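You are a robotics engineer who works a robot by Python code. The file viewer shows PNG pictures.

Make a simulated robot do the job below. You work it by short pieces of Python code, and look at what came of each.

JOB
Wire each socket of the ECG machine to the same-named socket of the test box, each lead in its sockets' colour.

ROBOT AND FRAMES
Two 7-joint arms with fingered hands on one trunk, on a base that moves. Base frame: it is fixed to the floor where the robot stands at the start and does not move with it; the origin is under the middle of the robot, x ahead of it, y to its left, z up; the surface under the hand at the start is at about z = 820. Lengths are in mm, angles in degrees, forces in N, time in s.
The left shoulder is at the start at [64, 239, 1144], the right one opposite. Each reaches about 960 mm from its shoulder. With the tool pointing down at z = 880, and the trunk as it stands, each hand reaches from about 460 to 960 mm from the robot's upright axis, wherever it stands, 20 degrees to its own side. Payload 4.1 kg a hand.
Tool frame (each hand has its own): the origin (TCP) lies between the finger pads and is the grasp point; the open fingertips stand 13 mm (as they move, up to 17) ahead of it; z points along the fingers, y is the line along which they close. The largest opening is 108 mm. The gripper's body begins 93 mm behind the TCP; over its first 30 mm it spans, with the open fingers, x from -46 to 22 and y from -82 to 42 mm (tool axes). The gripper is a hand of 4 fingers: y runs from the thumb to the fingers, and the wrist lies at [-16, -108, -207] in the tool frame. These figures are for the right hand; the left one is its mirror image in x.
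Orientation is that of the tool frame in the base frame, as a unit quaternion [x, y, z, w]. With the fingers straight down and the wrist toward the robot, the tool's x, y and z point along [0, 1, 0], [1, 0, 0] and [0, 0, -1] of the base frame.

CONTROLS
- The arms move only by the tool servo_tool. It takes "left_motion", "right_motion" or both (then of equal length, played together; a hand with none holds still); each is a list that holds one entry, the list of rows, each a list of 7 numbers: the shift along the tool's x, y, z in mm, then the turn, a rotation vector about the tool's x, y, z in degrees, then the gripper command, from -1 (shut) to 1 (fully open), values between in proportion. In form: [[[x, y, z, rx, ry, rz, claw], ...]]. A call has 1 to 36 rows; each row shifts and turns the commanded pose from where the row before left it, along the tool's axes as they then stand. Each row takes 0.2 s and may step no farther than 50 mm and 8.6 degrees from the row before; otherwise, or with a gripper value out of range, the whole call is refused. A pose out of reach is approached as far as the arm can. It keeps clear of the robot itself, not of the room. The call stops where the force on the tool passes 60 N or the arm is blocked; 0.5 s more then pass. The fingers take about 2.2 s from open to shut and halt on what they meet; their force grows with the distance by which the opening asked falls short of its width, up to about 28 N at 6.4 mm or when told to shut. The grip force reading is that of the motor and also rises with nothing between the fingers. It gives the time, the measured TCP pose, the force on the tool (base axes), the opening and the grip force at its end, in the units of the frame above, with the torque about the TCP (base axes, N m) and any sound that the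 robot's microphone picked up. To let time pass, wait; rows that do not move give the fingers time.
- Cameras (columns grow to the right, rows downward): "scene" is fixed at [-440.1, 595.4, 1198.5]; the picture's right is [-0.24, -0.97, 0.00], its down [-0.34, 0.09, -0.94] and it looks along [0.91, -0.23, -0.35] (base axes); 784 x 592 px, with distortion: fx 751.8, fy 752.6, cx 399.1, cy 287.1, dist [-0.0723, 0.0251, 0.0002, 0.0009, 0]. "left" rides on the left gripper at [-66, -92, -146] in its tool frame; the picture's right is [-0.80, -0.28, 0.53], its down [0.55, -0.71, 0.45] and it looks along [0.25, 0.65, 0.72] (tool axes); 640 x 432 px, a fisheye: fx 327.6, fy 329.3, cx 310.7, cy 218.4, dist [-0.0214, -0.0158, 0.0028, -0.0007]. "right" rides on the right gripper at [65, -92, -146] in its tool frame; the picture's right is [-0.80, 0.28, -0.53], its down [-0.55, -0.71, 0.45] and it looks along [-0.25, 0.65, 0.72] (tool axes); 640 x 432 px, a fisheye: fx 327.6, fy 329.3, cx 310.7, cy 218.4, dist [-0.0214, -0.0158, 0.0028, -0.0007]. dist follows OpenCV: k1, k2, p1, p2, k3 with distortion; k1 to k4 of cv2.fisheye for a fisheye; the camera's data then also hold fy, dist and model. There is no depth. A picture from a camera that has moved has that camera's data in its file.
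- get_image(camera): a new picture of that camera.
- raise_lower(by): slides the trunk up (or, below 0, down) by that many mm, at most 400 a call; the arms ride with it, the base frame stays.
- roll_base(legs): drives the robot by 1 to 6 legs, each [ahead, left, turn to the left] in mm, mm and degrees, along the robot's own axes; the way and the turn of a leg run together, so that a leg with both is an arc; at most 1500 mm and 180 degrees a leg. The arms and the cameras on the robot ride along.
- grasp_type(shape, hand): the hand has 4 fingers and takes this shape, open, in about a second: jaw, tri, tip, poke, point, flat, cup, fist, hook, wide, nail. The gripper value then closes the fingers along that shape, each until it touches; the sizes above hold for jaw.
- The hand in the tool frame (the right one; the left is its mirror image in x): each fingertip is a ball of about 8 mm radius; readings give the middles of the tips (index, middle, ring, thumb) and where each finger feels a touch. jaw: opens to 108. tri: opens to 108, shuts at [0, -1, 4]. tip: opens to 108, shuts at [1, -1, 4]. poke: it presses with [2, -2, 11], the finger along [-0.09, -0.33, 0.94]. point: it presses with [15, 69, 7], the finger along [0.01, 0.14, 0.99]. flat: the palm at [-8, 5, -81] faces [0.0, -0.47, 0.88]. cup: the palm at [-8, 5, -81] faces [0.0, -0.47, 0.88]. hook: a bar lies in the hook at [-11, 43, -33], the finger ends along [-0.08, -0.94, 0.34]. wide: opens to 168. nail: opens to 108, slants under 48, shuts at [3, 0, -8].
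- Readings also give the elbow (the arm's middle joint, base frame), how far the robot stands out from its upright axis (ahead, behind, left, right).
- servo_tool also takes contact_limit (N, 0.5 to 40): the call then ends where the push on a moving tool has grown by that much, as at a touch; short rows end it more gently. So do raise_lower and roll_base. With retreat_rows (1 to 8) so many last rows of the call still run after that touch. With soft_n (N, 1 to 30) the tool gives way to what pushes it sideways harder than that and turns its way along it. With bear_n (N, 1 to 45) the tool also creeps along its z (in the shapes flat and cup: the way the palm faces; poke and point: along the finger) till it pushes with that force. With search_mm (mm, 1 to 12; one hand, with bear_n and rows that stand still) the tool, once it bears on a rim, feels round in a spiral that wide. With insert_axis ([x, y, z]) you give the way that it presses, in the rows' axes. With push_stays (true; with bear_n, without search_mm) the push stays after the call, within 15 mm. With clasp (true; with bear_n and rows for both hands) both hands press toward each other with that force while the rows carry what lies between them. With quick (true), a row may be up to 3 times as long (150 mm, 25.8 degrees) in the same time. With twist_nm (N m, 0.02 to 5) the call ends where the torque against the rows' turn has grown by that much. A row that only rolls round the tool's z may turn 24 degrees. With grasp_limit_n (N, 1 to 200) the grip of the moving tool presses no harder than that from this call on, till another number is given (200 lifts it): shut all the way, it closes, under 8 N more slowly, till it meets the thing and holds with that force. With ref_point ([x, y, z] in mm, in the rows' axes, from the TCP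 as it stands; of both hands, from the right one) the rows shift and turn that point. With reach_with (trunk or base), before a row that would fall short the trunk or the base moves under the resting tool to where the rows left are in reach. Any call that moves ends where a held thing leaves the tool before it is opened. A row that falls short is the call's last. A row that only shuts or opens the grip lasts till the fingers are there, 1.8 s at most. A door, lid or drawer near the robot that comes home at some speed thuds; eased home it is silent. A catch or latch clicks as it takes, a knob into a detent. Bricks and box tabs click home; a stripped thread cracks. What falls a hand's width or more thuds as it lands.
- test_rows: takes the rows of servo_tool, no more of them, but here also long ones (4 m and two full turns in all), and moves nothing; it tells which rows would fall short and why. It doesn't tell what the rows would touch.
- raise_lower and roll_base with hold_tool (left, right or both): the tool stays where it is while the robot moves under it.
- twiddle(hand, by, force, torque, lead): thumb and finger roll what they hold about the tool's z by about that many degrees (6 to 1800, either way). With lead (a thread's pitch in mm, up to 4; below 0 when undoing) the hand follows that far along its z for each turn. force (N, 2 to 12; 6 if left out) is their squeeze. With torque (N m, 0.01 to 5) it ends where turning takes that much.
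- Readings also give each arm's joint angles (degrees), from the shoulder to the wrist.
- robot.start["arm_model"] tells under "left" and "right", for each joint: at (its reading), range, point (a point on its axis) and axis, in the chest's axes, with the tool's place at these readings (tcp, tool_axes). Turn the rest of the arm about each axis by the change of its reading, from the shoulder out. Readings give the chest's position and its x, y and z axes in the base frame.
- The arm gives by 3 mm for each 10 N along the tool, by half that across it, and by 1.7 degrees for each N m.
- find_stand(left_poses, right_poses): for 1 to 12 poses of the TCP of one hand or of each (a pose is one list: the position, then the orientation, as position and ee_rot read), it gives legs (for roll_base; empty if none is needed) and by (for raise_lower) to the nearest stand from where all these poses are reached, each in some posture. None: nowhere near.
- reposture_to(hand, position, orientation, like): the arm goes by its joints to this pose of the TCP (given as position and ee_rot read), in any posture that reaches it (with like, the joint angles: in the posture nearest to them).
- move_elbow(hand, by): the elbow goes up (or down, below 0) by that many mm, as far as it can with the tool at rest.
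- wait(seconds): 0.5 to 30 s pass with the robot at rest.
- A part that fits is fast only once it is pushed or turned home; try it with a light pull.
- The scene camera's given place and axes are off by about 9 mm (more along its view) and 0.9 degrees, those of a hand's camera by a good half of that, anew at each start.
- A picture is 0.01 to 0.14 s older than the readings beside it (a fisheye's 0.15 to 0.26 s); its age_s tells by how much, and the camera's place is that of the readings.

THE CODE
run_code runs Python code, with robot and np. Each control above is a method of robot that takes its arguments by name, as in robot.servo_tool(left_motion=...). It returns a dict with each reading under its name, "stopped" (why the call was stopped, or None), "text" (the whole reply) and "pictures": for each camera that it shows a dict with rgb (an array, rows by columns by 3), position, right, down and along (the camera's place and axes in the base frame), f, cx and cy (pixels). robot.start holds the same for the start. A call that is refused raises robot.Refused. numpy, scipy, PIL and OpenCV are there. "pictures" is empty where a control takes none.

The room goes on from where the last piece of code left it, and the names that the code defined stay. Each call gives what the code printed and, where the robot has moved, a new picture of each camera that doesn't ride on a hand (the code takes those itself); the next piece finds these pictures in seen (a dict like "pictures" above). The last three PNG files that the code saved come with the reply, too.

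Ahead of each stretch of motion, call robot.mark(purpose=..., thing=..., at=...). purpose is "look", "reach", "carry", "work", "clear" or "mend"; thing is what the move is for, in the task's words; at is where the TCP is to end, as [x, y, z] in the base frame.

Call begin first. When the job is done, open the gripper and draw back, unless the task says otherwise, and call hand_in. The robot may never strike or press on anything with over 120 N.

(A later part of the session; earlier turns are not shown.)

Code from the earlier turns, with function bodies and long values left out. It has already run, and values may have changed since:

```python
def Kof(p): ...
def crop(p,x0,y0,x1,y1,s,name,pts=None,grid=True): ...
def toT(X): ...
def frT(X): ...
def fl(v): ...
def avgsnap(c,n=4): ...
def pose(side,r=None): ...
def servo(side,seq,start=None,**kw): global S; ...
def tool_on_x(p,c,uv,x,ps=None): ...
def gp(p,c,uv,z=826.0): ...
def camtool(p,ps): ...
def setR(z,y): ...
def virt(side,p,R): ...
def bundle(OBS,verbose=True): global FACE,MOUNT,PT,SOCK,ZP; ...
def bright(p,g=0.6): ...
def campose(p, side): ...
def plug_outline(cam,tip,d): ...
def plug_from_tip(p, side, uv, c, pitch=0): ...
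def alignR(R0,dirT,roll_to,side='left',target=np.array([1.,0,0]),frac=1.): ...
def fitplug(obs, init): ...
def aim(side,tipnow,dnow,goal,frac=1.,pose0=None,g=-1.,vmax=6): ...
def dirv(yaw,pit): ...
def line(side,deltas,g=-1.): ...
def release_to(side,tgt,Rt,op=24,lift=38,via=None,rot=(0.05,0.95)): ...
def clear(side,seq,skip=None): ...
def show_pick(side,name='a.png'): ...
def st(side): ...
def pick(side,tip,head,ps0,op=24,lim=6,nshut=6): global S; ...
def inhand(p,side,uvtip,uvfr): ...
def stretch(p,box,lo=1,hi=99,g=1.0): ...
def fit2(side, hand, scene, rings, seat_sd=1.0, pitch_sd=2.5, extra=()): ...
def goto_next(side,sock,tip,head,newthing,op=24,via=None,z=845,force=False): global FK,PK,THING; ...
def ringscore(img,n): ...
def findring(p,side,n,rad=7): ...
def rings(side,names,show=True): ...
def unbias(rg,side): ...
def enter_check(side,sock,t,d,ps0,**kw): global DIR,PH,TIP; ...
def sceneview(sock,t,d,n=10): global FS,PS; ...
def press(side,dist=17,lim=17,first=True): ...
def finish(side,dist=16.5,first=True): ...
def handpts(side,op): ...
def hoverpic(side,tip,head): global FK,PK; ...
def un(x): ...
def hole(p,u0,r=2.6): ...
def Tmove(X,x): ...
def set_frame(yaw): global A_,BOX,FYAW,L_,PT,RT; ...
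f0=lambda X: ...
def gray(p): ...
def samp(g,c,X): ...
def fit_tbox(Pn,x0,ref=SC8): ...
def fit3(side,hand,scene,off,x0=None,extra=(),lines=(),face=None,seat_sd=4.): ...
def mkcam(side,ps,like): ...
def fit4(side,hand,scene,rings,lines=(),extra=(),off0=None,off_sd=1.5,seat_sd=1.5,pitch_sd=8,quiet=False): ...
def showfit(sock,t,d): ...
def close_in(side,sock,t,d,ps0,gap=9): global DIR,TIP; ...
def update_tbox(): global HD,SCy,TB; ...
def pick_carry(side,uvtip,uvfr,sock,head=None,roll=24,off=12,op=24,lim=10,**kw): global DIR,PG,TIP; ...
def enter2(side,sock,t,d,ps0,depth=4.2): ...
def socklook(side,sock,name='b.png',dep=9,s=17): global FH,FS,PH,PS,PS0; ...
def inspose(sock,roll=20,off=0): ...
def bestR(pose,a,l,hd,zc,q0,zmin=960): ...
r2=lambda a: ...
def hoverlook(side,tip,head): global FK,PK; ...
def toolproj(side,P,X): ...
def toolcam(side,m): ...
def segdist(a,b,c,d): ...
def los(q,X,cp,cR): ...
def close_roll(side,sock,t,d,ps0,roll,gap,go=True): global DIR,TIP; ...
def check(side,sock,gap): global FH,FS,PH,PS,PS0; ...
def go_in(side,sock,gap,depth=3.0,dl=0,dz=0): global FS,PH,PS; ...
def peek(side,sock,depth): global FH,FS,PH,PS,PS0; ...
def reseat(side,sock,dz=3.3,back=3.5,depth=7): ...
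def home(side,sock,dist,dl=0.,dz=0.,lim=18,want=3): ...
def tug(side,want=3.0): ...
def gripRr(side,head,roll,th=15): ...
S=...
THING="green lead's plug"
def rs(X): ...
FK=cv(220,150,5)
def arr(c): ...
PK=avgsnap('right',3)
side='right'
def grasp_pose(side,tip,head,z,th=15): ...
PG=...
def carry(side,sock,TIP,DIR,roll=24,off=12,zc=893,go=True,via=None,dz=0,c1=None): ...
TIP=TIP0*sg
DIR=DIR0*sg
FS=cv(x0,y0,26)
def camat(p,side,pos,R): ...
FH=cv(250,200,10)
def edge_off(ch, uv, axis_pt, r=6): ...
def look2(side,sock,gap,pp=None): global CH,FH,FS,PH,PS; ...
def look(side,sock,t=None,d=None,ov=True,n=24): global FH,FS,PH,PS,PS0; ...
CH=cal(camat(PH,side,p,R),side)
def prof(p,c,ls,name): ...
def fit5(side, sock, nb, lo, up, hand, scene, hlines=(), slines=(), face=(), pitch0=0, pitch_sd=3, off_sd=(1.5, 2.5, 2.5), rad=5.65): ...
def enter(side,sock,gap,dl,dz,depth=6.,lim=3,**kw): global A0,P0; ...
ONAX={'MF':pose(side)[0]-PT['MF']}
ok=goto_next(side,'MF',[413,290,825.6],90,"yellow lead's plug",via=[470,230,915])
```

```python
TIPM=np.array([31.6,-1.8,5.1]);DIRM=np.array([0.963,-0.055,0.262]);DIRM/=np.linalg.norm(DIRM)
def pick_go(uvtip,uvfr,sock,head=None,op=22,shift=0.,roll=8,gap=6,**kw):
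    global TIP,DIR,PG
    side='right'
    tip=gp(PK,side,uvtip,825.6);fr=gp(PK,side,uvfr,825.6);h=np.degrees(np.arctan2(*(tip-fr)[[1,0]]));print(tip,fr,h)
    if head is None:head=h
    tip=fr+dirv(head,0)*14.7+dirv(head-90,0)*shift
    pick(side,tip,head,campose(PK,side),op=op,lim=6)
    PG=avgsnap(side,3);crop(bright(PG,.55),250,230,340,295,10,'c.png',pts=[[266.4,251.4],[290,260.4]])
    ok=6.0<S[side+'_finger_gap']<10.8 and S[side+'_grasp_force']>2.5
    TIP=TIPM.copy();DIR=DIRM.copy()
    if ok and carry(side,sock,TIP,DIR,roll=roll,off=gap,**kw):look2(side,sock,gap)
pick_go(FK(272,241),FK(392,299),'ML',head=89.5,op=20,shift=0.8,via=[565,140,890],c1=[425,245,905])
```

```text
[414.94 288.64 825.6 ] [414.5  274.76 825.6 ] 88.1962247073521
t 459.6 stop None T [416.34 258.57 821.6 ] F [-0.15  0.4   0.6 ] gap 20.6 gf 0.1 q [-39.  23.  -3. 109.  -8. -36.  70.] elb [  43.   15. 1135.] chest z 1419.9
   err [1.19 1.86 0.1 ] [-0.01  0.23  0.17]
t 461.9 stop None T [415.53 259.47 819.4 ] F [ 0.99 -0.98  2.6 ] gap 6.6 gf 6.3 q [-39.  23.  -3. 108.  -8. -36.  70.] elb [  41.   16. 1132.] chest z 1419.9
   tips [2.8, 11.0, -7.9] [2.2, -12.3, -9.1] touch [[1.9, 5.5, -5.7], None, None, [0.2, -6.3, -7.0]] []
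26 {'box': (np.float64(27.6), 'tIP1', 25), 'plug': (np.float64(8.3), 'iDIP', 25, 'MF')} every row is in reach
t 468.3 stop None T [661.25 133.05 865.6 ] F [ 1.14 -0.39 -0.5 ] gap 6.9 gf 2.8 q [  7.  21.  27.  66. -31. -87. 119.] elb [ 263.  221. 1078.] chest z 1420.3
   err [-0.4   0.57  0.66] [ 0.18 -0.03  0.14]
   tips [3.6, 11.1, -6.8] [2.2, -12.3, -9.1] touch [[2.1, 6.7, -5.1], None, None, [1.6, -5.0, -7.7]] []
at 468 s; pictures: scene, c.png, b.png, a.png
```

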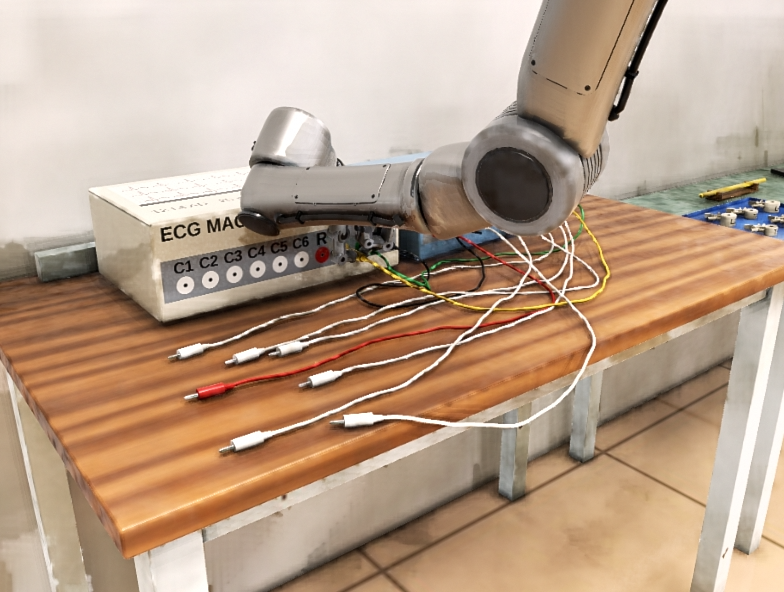

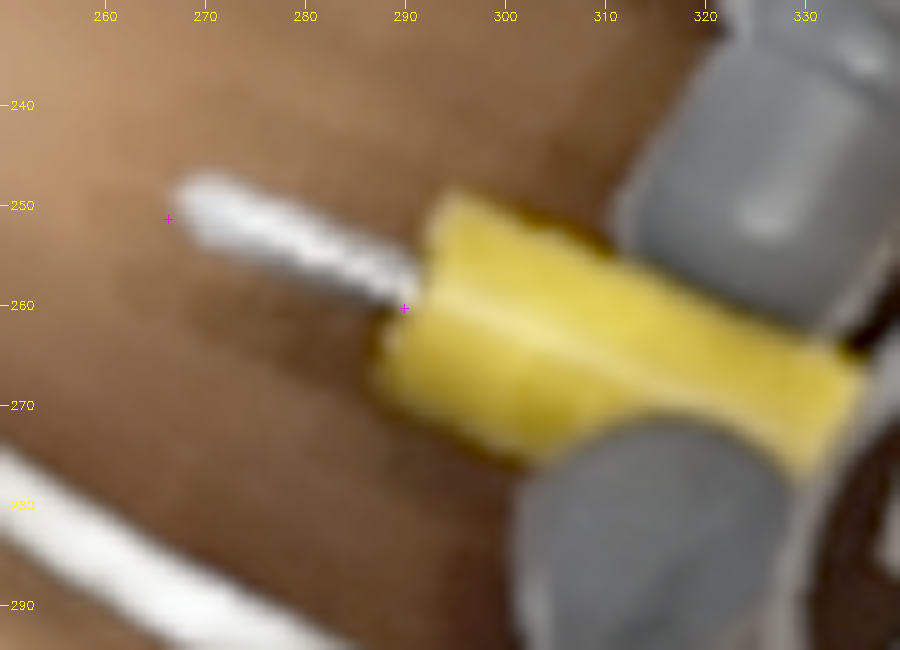

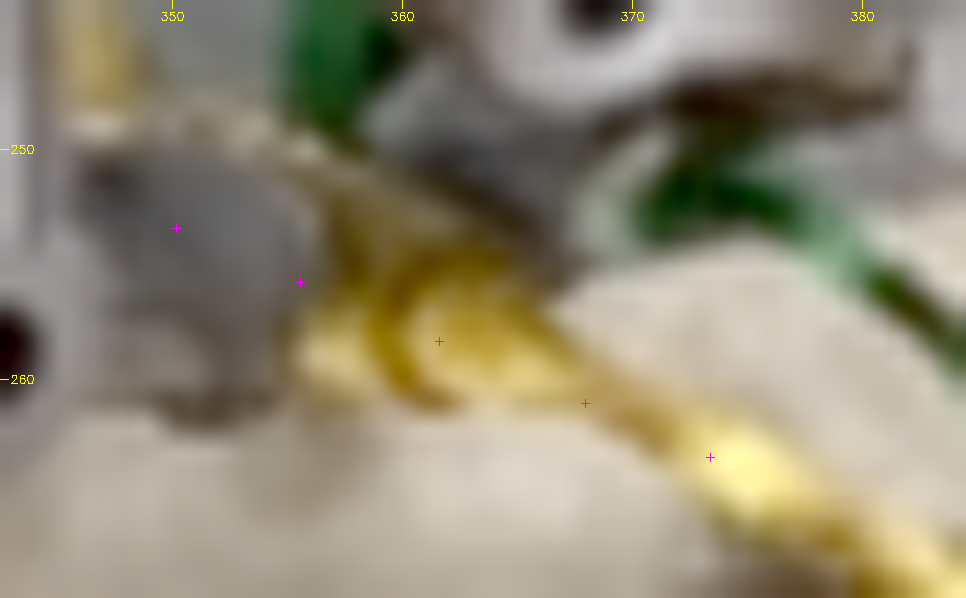

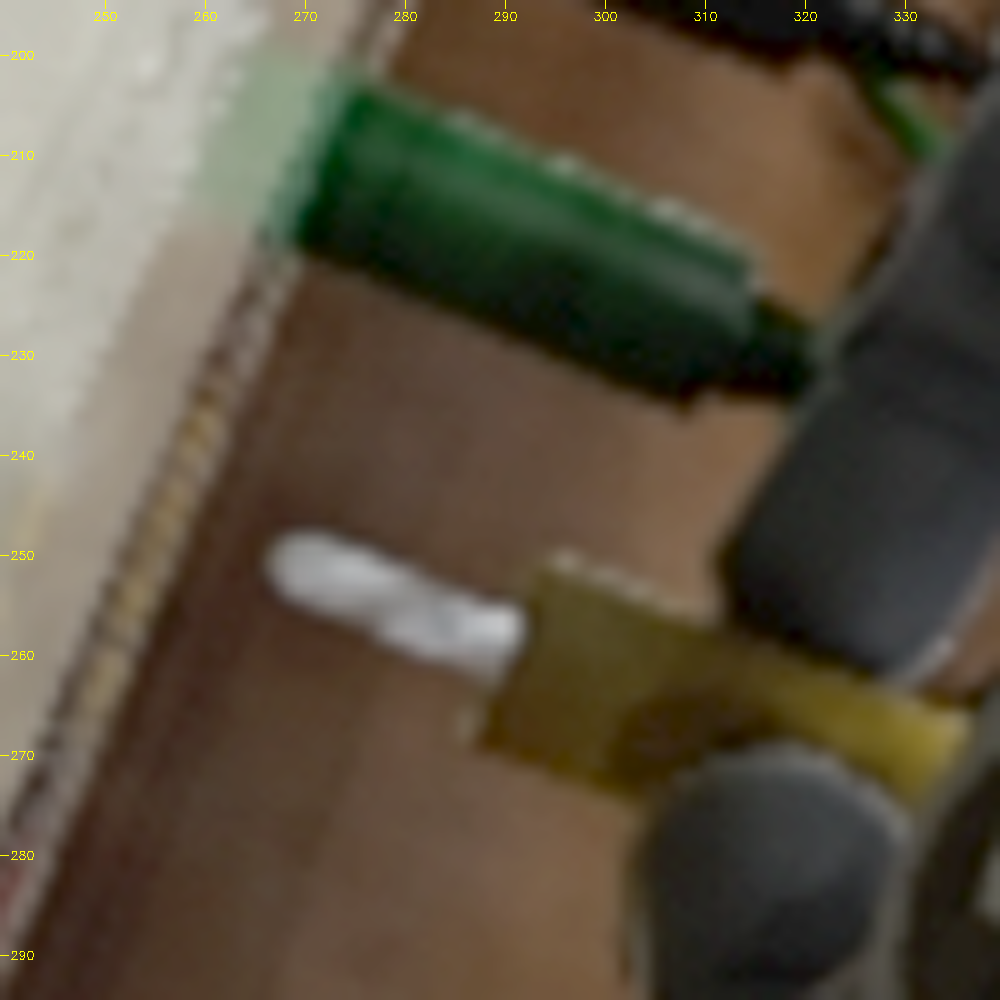

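```python
lo=[FH(320,258),FH(490,325),FH(660,392)];up=[FH(400,88),FH(565,152),FH(720,213)]
def rep(sock,nb,lo,up,tip,fr):
    e=[edge_off(CH,u,PT[nb])[0] for u in lo+up];c=(np.mean(e[:len(lo)])+np.mean(e[len(lo):]))/2
    a=edge_off(CH,tip,PT[sock]);b=edge_off(CH,fr,PT[sock])
    print('nb',np.array(e),'centre',round(c,2),'pin tip',round(a[0]-c,2),'front',round(b[0]-c,2),'dir',a[1],'A',a[2],b[2],'px',tip,fr,'TCP-socket',pose(side)[0]-PT[sock])
rep('ML','MF',lo,up,FH(266,562),FH(510,650))
for p0_,psd in ((0,2),(-2,4)):
    t,d=fit5(side,'ML','MF',lo,up,[(0,FH(266,562),.6),(14.7,FH(510,650),.5)],[(42.5,FS(445,327),.7),(57.5,FS(590,392),1.2)],face=[FH(320,165)],pitch0=p0_,pitch_sd=psd)
```

```text
nb [ 6.82  6.67  6.54 -5.   -5.22 -5.39] centre 0.74 pin tip -0.92 front -1.45 dir [ 0.    0.76 -0.65] A 693.9 679.3 px [266.15 250.75] [290.55 259.55] TCP-socket [-38.29   0.05  -2.67]
socket - tip [ 5.98  0.62 -0.82] yaw,pitch [ 0.33 -0.11] cam off [-0.37  0.04  0.98] sd [0.53 1.61 1.63 2.11 1.87] 
res [ 0.  -0.7 -0.2  0.8  0.3 -0.2  0.3 -0.2  0.2  0.2 -0.2  0.   0.4  0.5 -0.3 -0.1] 
in tool (reading) [32.07 -0.56  5.26] [ 0.96 -0.06  0.26]
socket - tip [6.02 1.64 0.32] yaw,pitch [-0.96 -1.61] cam off [-0.37 -0.19  0.77] sd [0.54 2.31 2.48 2.93 3.06] 
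res [ 0.1 -0.6 -0.3  0.8  0.4 -0.2  0.1 -0.4  0.2  0.2 -0.2 -0.1  0.3  0.5 -0.3  0.1] 
in tool (reading) [31.74  0.29  6.49] [ 0.96 -0.04  0.29]
at 468 s; pictures: none, as the robot has not moved
```

```python
robot.mark(purpose="work",thing=THING+" into socket L of the ECG machine",at=fl(frT(PT['ML']+ONAX['MF'])))
enter(side,'ML',6.0,0.9,-0.3,depth=7,lim=3.5,grasp_limit_n=8)
```

```text
t 470.4 stop None T [674.1  133.97 865.3 ] F [-2.42 -0.79 -0.7 ] gap 6.1 gf 5.2 q [  8.  23.  27.  62. -31. -86. 120.] elb [ 278.  228. 1081.] chest z 1420.3
   err [-0.15  0.02 -0.  ] [-0.11  0.03 -0.02]
   tips [3.6, 11.1, -6.8] [2.2, -12.3, -9.1] touch [[2.4, 4.9, -5.5], None, None, [1.2, -4.7, -6.5]] []
depth 6.849546973385941 moved [12.85  0.92 -0.3 ]
at 470 s; pictures: scene, b.png, a.png
```

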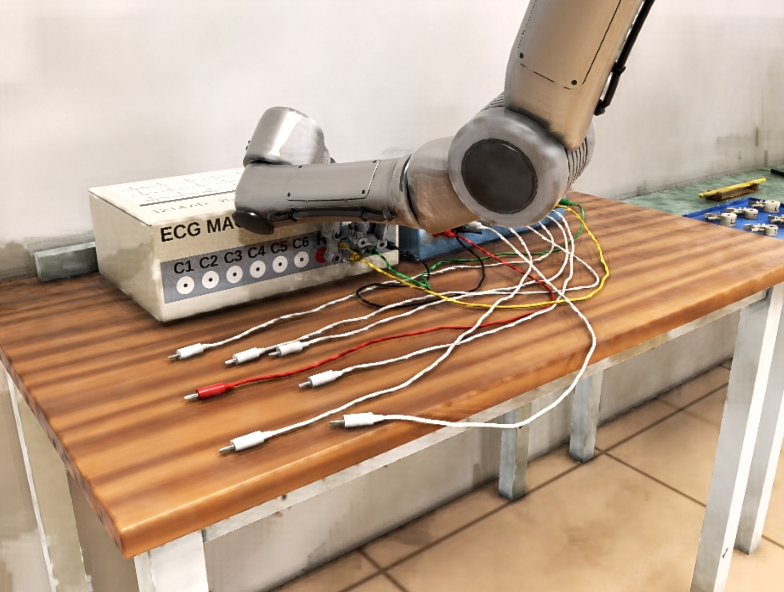

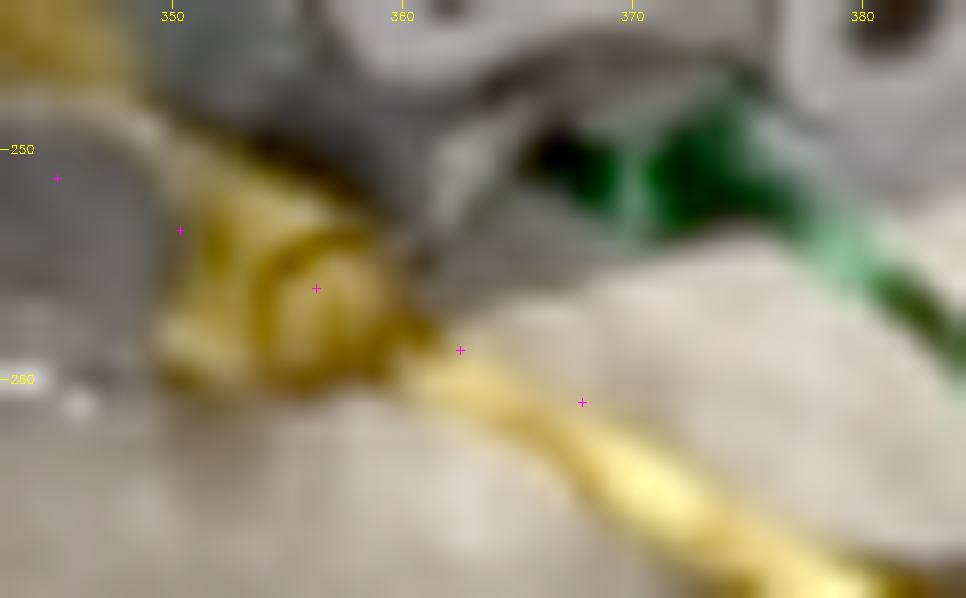

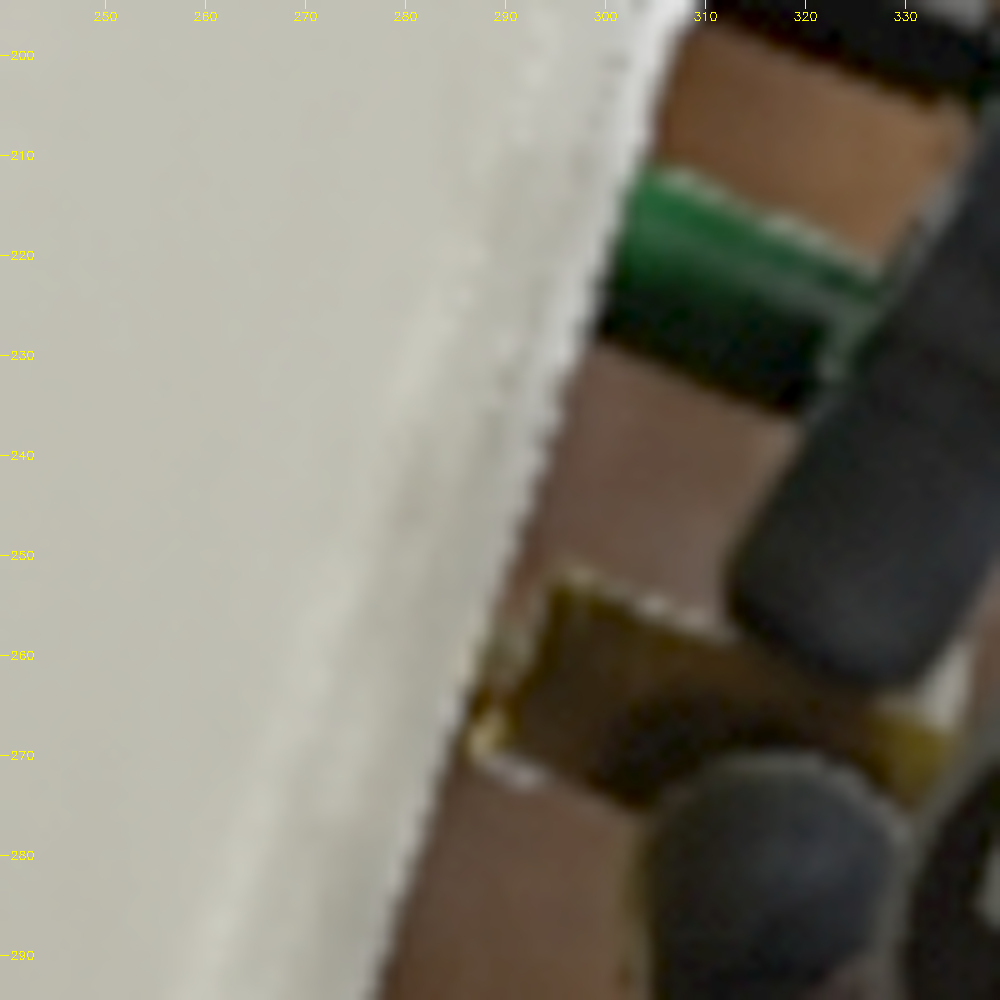

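```python
ok=home(side,'ML',15.5,dl=-0.4,dz=0.3);print(ok)
```

```text
t 472.9 stop None T [684.97 133.36 867.1 ] F [-11.56  -0.72   2.7 ] gap 3.4 gf 20.0 q [ 10.  24.  26.  59. -30. -84. 120.] elb [ 290.  230. 1088.] chest z 1420.3
   err [-4.63 -0.21  1.5 ] [ 0.04  0.1  -0.12]
   tips [3.8, 10.3, -8.6] [2.5, -10.0, -8.7] touch [[1.6, 5.4, -4.6], None, None, [0.2, -5.1, -4.0]] ['heard: snap']
t 474.2 stop None T [685.16 134.04 867.2 ] F [ 1.14 -2.14  2.2 ] gap 3.4 gf 19.6 q [ 10.  24.  26.  60. -31. -84. 120.] elb [ 288.  231. 1086.] chest z 1419.3
   err [7.85 0.68 0.1 ] [-0.03 -0.46  0.28]
   tips [3.8, 10.3, -8.6] [2.5, -10.0, -8.7] touch [[0.9, 5.8, -4.5], None, None, [-0.8, -4.6, -4.5]] []
   mean [ 0.92 -2.11  2.51]
moved -0.18928196744798242
True
at 474 s; pictures: scene, a.png, b.png
```

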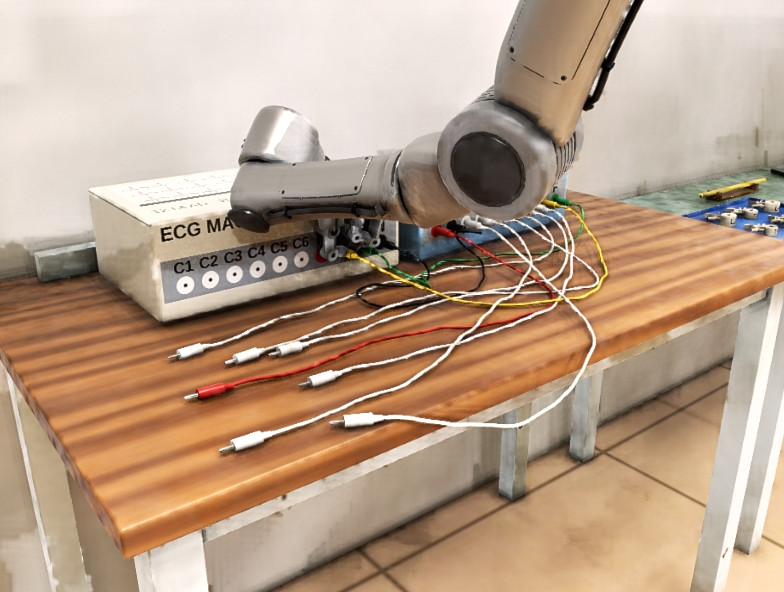

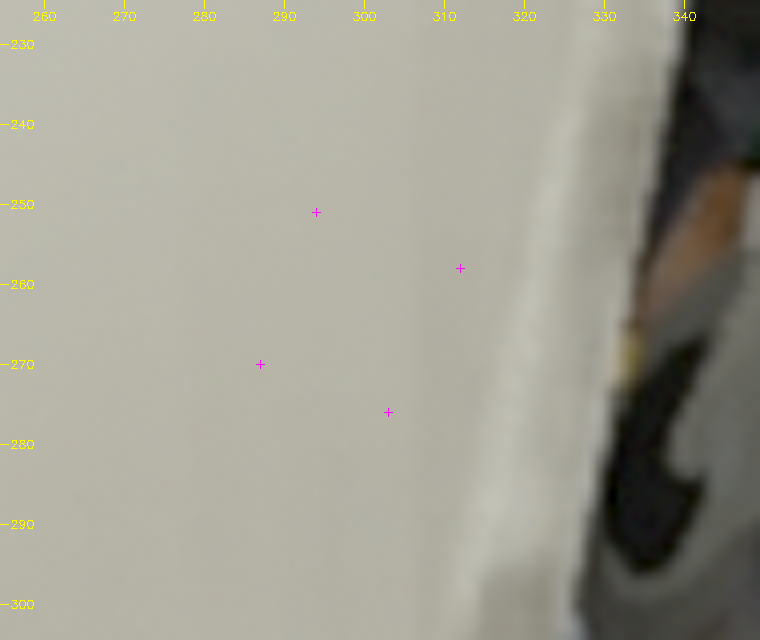

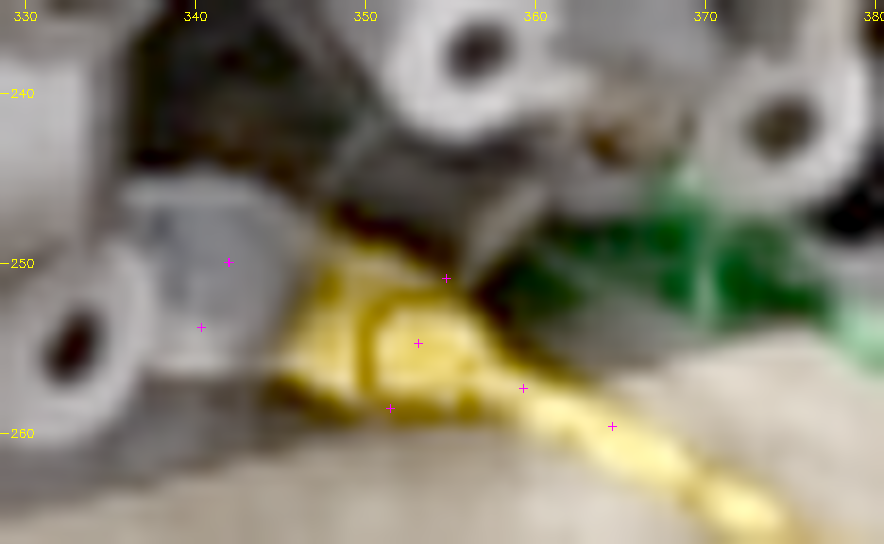

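```python
a=pose(side)[0][0]
servo(side,line(side,[[-1.6,0,0]]*3));st(side);Fm=toT(S['right_mean force']);print(Fm,a-pose(side)[0][0])
def tug(side,want=3.0):
    F=-toT(S[side+'_ft_force'])[0];b=max(F,0)/1.65+want/1.65
    seq=line(side,[[-b*0.6,0,0]]+[[-b,0,0]]*3)
    servo(side,seq);st(side);print('   mean',toT(S[side+'_mean force']))
if Fm[0]>2:
    ok=goto_next(side,'ML',[499,462,825.6],90,"red lead's plug",via=[520,380,915])
```

```text
t 475.3 stop None T [684.28 134.53 867.8 ] F [ 5.53 -0.35  0.2 ] gap 3.4 gf 19.9 q [  9.  23.  27.  61. -31. -85. 120.] elb [ 285.  230. 1081.] chest z 1419.8
   err [0.72 0.49 0.6 ] [ 0.02  0.11 -0.  ]
   tips [3.8, 10.3, -8.6] [2.5, -10.0, -8.7] touch [[0.8, 4.5, -4.0], None, None, [-0.2, -5.3, -3.5]] []
[ 5.42 -1.    0.58] 0.8758408116616465
24 {'box': (np.float64(3.6), 'tIP1', 0), 'plug': (np.float64(5.9), 'itip', 2, 'MF')} every row is in reach
t 476.8 stop None T [678.42 134.59 880.4 ] F [-0.03 -0.31 -0.3 ] gap 24.0 gf 0.1 q [  9.  23.  27.  64. -31. -87. 118.] elb [ 283.  229. 1084.] chest z 1420.7
   err [-3.33 -1.98 -0.74] [ 0.02  0.11 -0.  ]
t 481.6 stop None T [495.38 427.78 842.1 ] F [0.17 0.14 0.  ] gap 23.9 gf 0.0 q [-15.  19.  -8. 104. -10. -55.  69.] elb [ 142.  132. 1062.] chest z 1419.4
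   err [-3.62 -1.48 -2.9 ] [-0.2   0.1  -0.35]
at 482 s; pictures: scene, a.png, b.png
```

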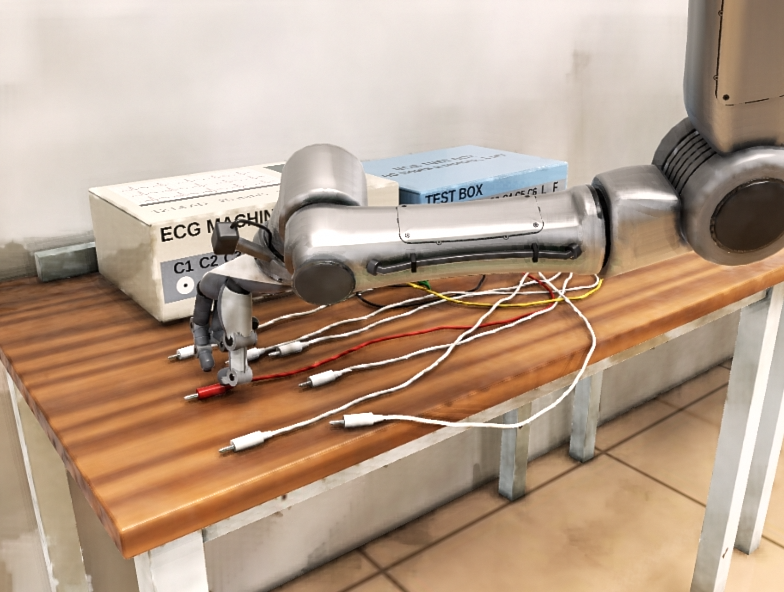

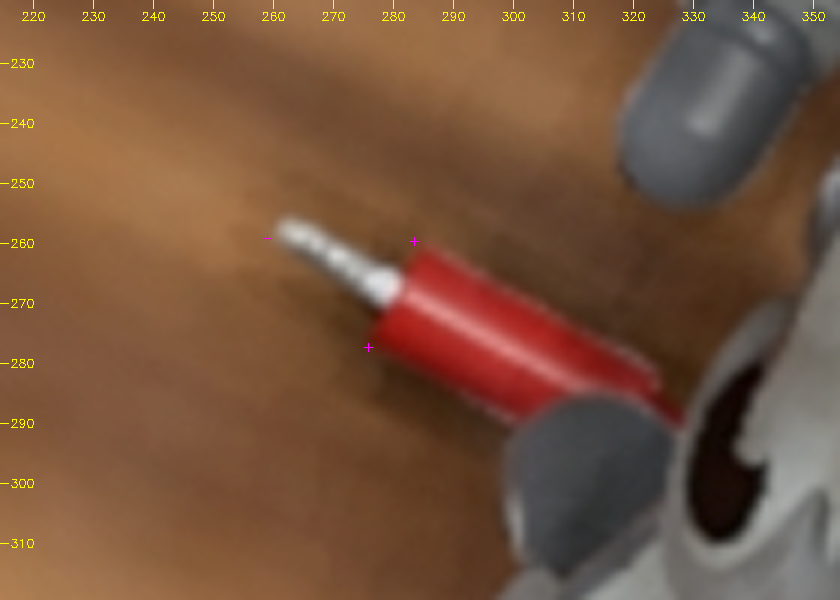

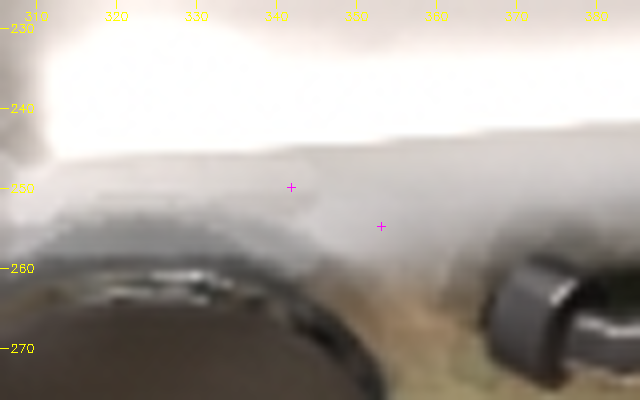

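```python
pick_go(FK(277,226),FK(398,295),'MR',head=83.5,op=24,via=[555,180,890],c1=[505,390,905])
```

```text
[500.78 461.6  825.6 ] [499.23 447.29 825.6 ] 83.82982441757638
t 482.8 stop None T [499.01 430.33 821.3 ] F [0.11 0.5  0.  ] gap 23.9 gf 0.1 q [-14.  15.  -6.  99. -16. -54.  73.] elb [ 125.  155. 1050.] chest z 1419.4
   err [ 1.82  0.97 -0.2 ] [-0.18 -0.22  0.37]
t 485.1 stop None T [498.17 429.17 820.1 ] F [-0.66 -0.26  3.  ] gap 8.8 gf 4.3 q [-14.  14.  -6.  98. -16. -54.  73.] elb [ 127.  158. 1055.] chest z 1419.4
   tips [2.5, 12.9, -7.9] [2.0, -11.1, -8.6] touch [[1.5, 7.0, -4.6], None, None, [0.5, -4.9, -5.7]] []
25 {'box': (np.float64(27.6), 'tIP1', 24), 'plug': (np.float64(8.3), 'iDIP', 24, 'ML')} every row is in reach
t 491.4 stop None T [661.32 165.34 862.4 ] F [-0.09  0.8  -0.1 ] gap 9.0 gf 3.1 q [  9.  20.  24.  65. -31. -89. 122.] elb [ 268.  239. 1074.] chest z 1420.5
   err [-0.34 -1.15 -2.54] [ 0.17  0.07 -0.46]
   tips [2.5, 12.9, -7.9] [2.3, -12.1, -9.2] touch [[2.0, 6.0, -6.1], None, None, [0.7, -5.0, -7.2]] []
at 491 s; pictures: scene, c.png, b.png, a.png
```

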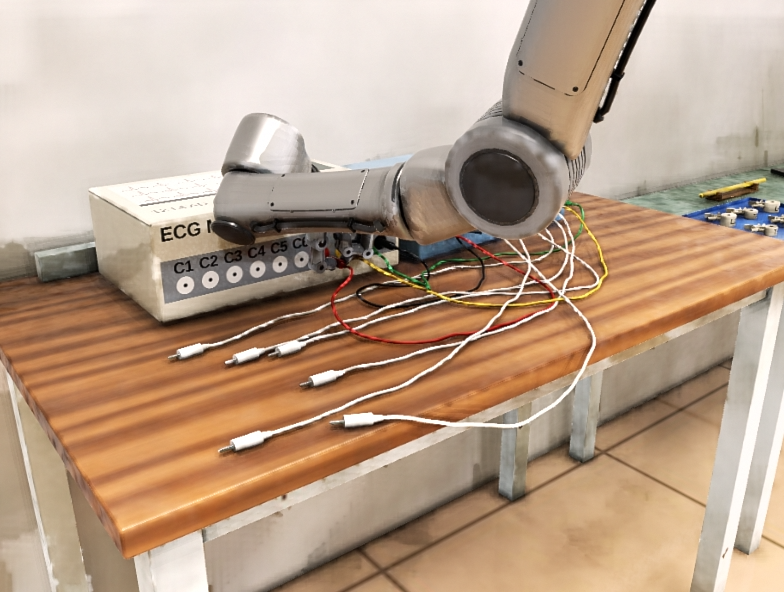

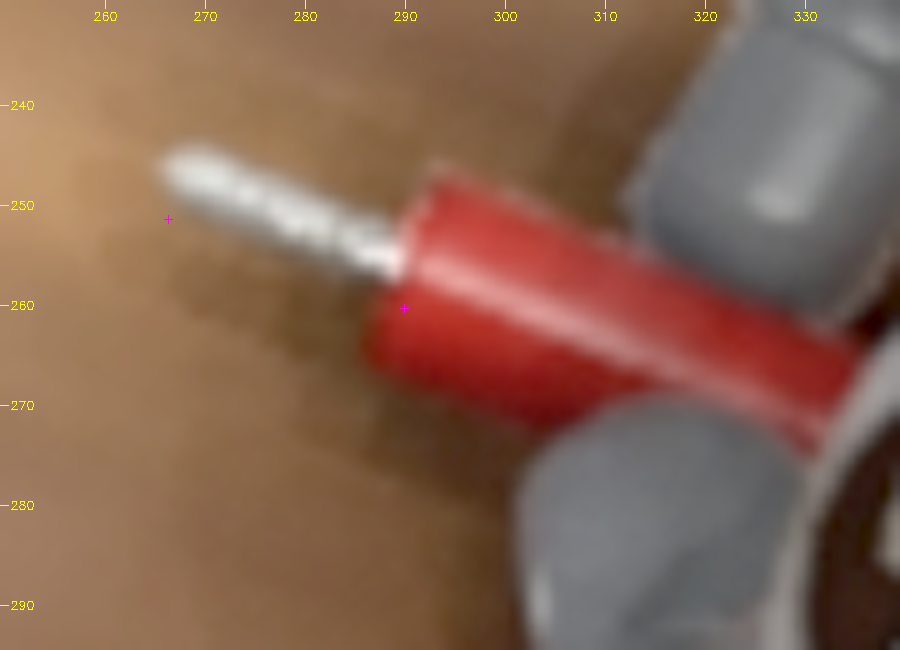

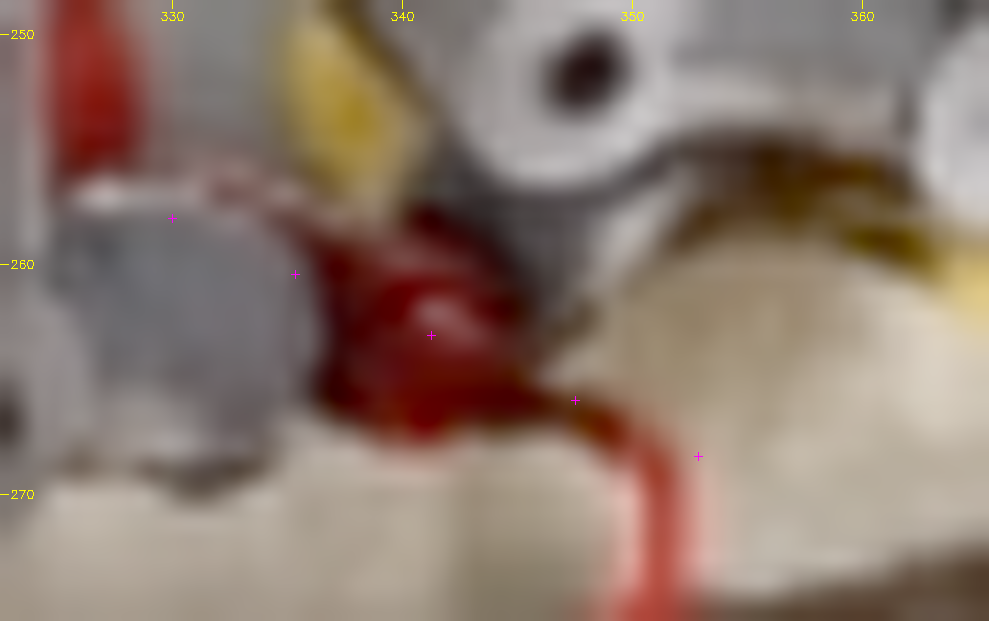

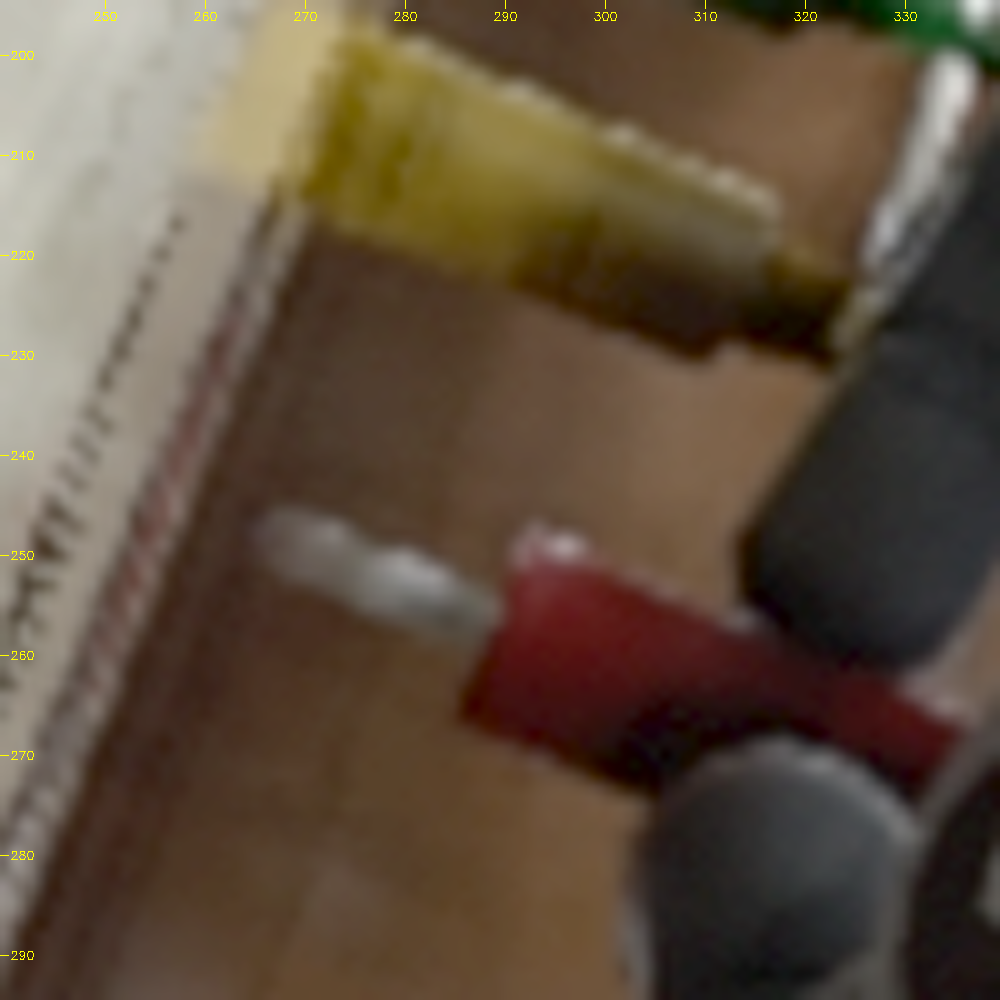

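```python
lo=[FH(330,225),FH(500,290),FH(670,355)];up=[FH(420,40),FH(590,110),FH(740,172)]
rep('MR','ML',lo,up,FH(253,531),FH(492,627))
for p0_,psd in ((0,2),(-1,4)):
    t,d=fit5(side,'MR','ML',lo,up,[(0,FH(253,531),.6),(14.7,FH(492,627),.5)],[(42.5,FS(430,350),.7),(57.5,FS(580,408),1.2)],face=[FH(320,110)],pitch0=p0_,pitch_sd=psd)
```

```text
nb [ 5.55  5.35  5.17 -7.15 -7.09 -7.03] centre -0.87 pin tip -0.1 front -0.02 dir [ 0.    0.76 -0.65] A 695.2 681.0 px [264.85 247.65] [288.75 257.25] TCP-socket [-38.22  -1.66  -5.87]
socket - tip [5.41 1.58 1.94] yaw,pitch [-1.38 -0.55] cam off [-1.24  2.03  0.72] sd [0.53 1.62 1.63 2.08 1.85] 
res [-0.3 -0.3  0.2  0.3  0.2  0.3 -0.3  0.4 -0.1  0.4 -0.8  0.8  0.3  0.8 -1.  -0.3] 
in tool (reading) [32.66 -1.61  4.76] [ 0.96 -0.04  0.27]
socket - tip [5.47 2.73 3.23] yaw,pitch [-2.81 -2.21] cam off [-1.24  1.79  0.49] sd [0.54 2.29 2.43 2.84 2.95] 
res [-0.2 -0.2  0.1  0.3  0.3  0.4 -0.4  0.2 -0.1  0.4 -0.8  0.7  0.2  0.8 -1.  -0.3] 
in tool (reading) [32.29 -0.64  6.14] [ 0.95 -0.02  0.3 ]
at 491 s; pictures: none, as the robot has not moved
```

```python
robot.mark(purpose="work",thing=THING+" into socket R of the ECG machine",at=fl(frT(PT['MR']+ONAX['MF'])))
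def nudge(sock,gap,da,dl,dz,**kw):
    p0=pose(side)[0]
    servo(side,line(side,[[da*.5,dl*.6,dz*.6],[da,dl,dz]]),**kw);st(side);m=pose(side)[0]-p0;print('moved',m)
    look2(side,sock,gap-m[0])
nudge('MR',5.4,3.2,1.4,1.3,grasp_limit_n=8)
```

```text
t 492.3 stop None T [663.24 168.97 862.2 ] F [-0.69 -0.57 -0.2 ] gap 8.9 gf 3.6 q [  9.  21.  24.  64. -31. -89. 122.] elb [ 270.  241. 1077.] chest z 1420.5
   err [-1.28  2.24 -1.5 ] [0. 0. 0.]
   tips [2.5, 12.9, -7.9] [2.3, -12.1, -9.2] touch [[2.0, 6.2, -6.3], None, None, [0.2, -4.5, -6.7]] []
moved [ 1.92  3.64 -0.2 ]
at 492 s; pictures: scene, b.png, a.png
```

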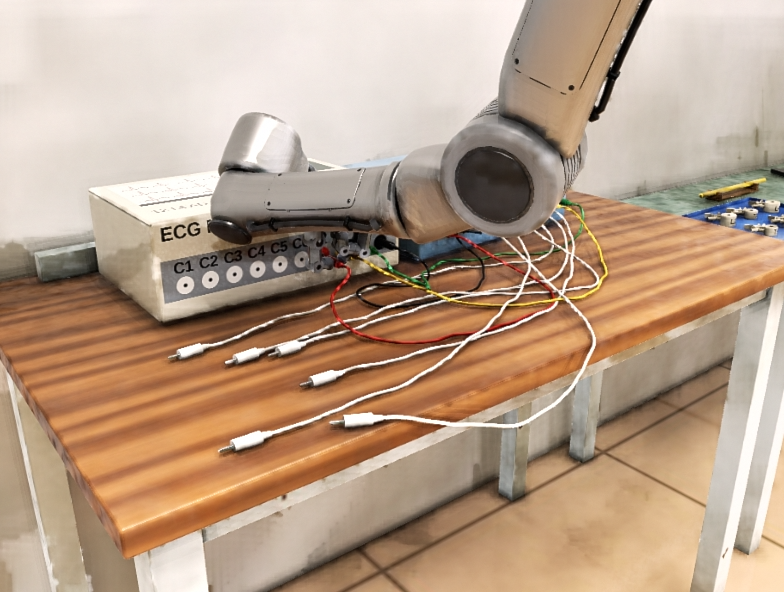

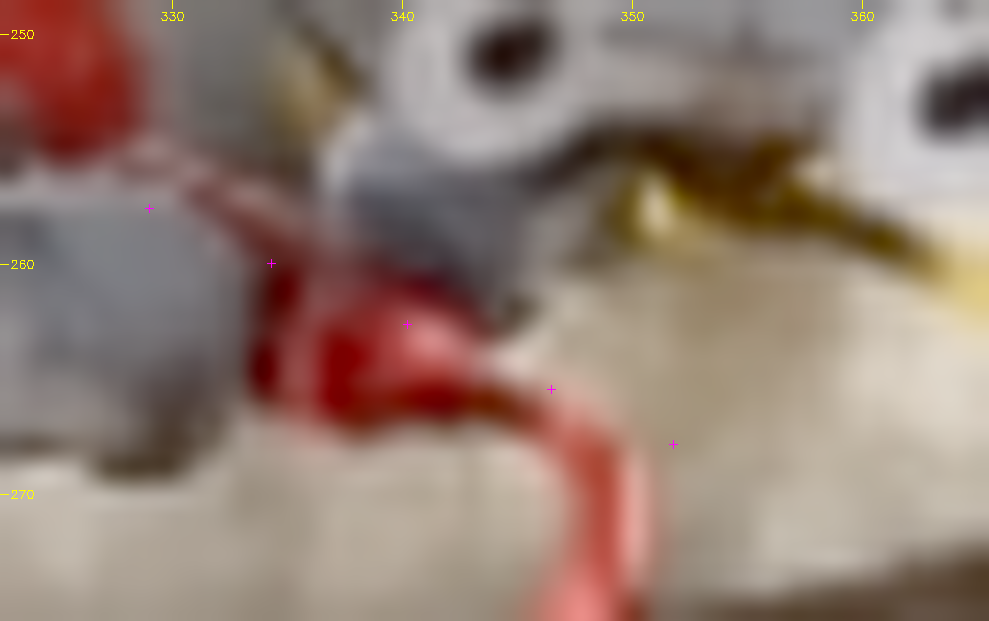

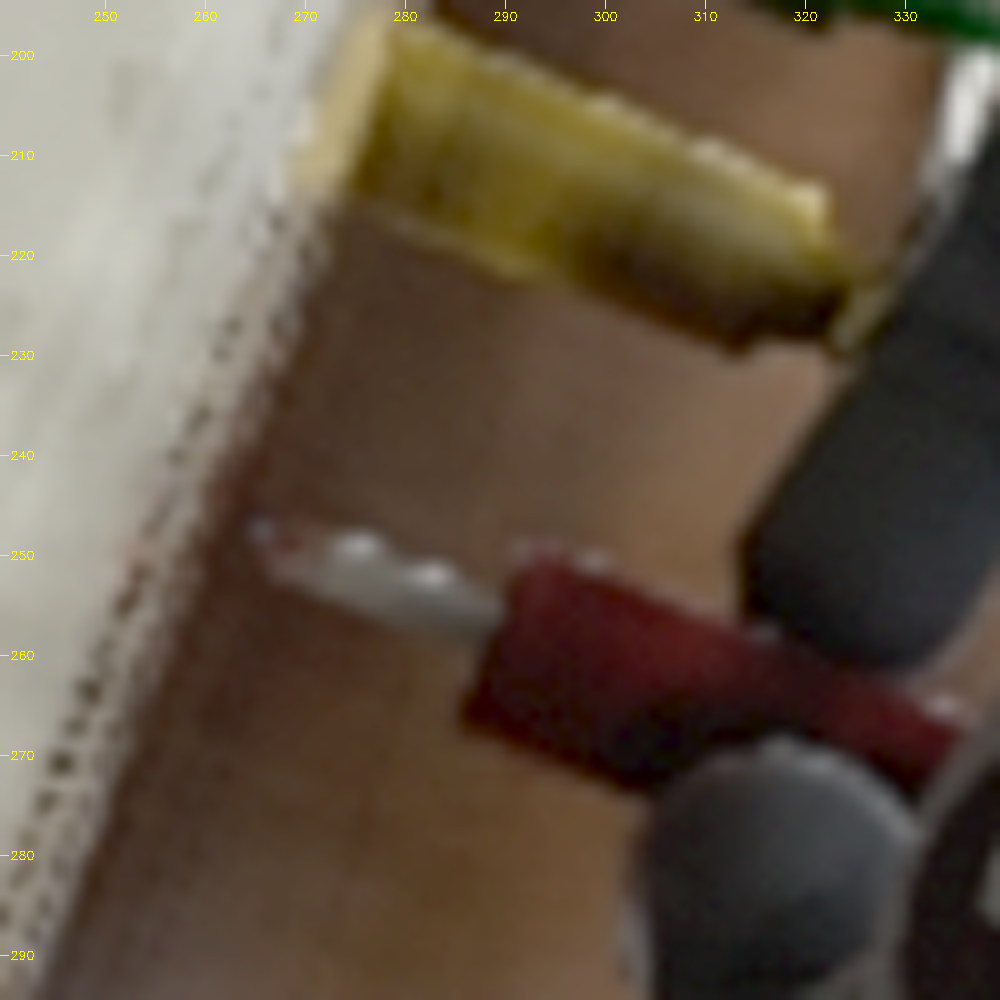

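```python
lo=[FH(370,222),FH(530,282),FH(700,343)];up=[FH(470,42),FH(610,95),FH(790,178)]
rep('MR','ML',lo,up,FH(250,535),FH(492,630))
for p0_,psd in ((0,2),):
    t,d=fit5(side,'MR','ML',lo,up,[(0,FH(250,535),.8),(14.7,FH(492,630),.5)],[(42.5,FS(358,335),.7),(57.5,FS(510,395),1.2)],face=[FH(368,110)],pitch0=p0_,pitch_sd=psd)
```

```text
nb [ 7.1   6.84  6.42 -5.7  -5.92 -5.36] centre 0.56 pin tip 1.63 front 1.6 dir [ 0.    0.76 -0.65] A 697.2 682.9 px [264.55 248.05] [288.75 257.55] TCP-socket [-36.3    1.97  -6.07]
socket - tip [ 2.69 -1.63  0.85] yaw,pitch [-1.22 -0.35] cam off [-0.47  1.27  1.91] sd [0.54 1.67 1.63 2.2  1.86] 
res [-0.1 -0.3 -0.1  0.3  0.4  0.2 -0.3  0.3 -0.   0.2 -0.3  0.5  0.8  0.6 -1.  -0.2] 
in tool (reading) [33.79 -1.07  3.8 ] [ 0.96 -0.04  0.27]
at 492 s; pictures: none, as the robot has not moved
```

```python
enter(side,'MR',2.7,-1.3,0.7,depth=7,lim=3.5)
```

```text
t 494.0 stop None T [674.47 167.22 864.  ] F [-1.05  0.35  0.8 ] gap 8.2 gf 3.6 q [ 10.  22.  24.  62. -31. -88. 122.] elb [ 283.  242. 1081.] chest z 1420.5
   err [ 1.54 -0.46  1.1 ] [0. 0. 0.]
   tips [3.3, 11.2, -7.8] [2.1, -11.0, -9.2] touch [[-1.4, 6.1, -3.2], None, None, [-2.6, -4.7, -2.4]] []
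depth 8.5392694999553 moved [11.24 -1.76  1.8 ]
at 494 s; pictures: scene, b.png, a.png
```

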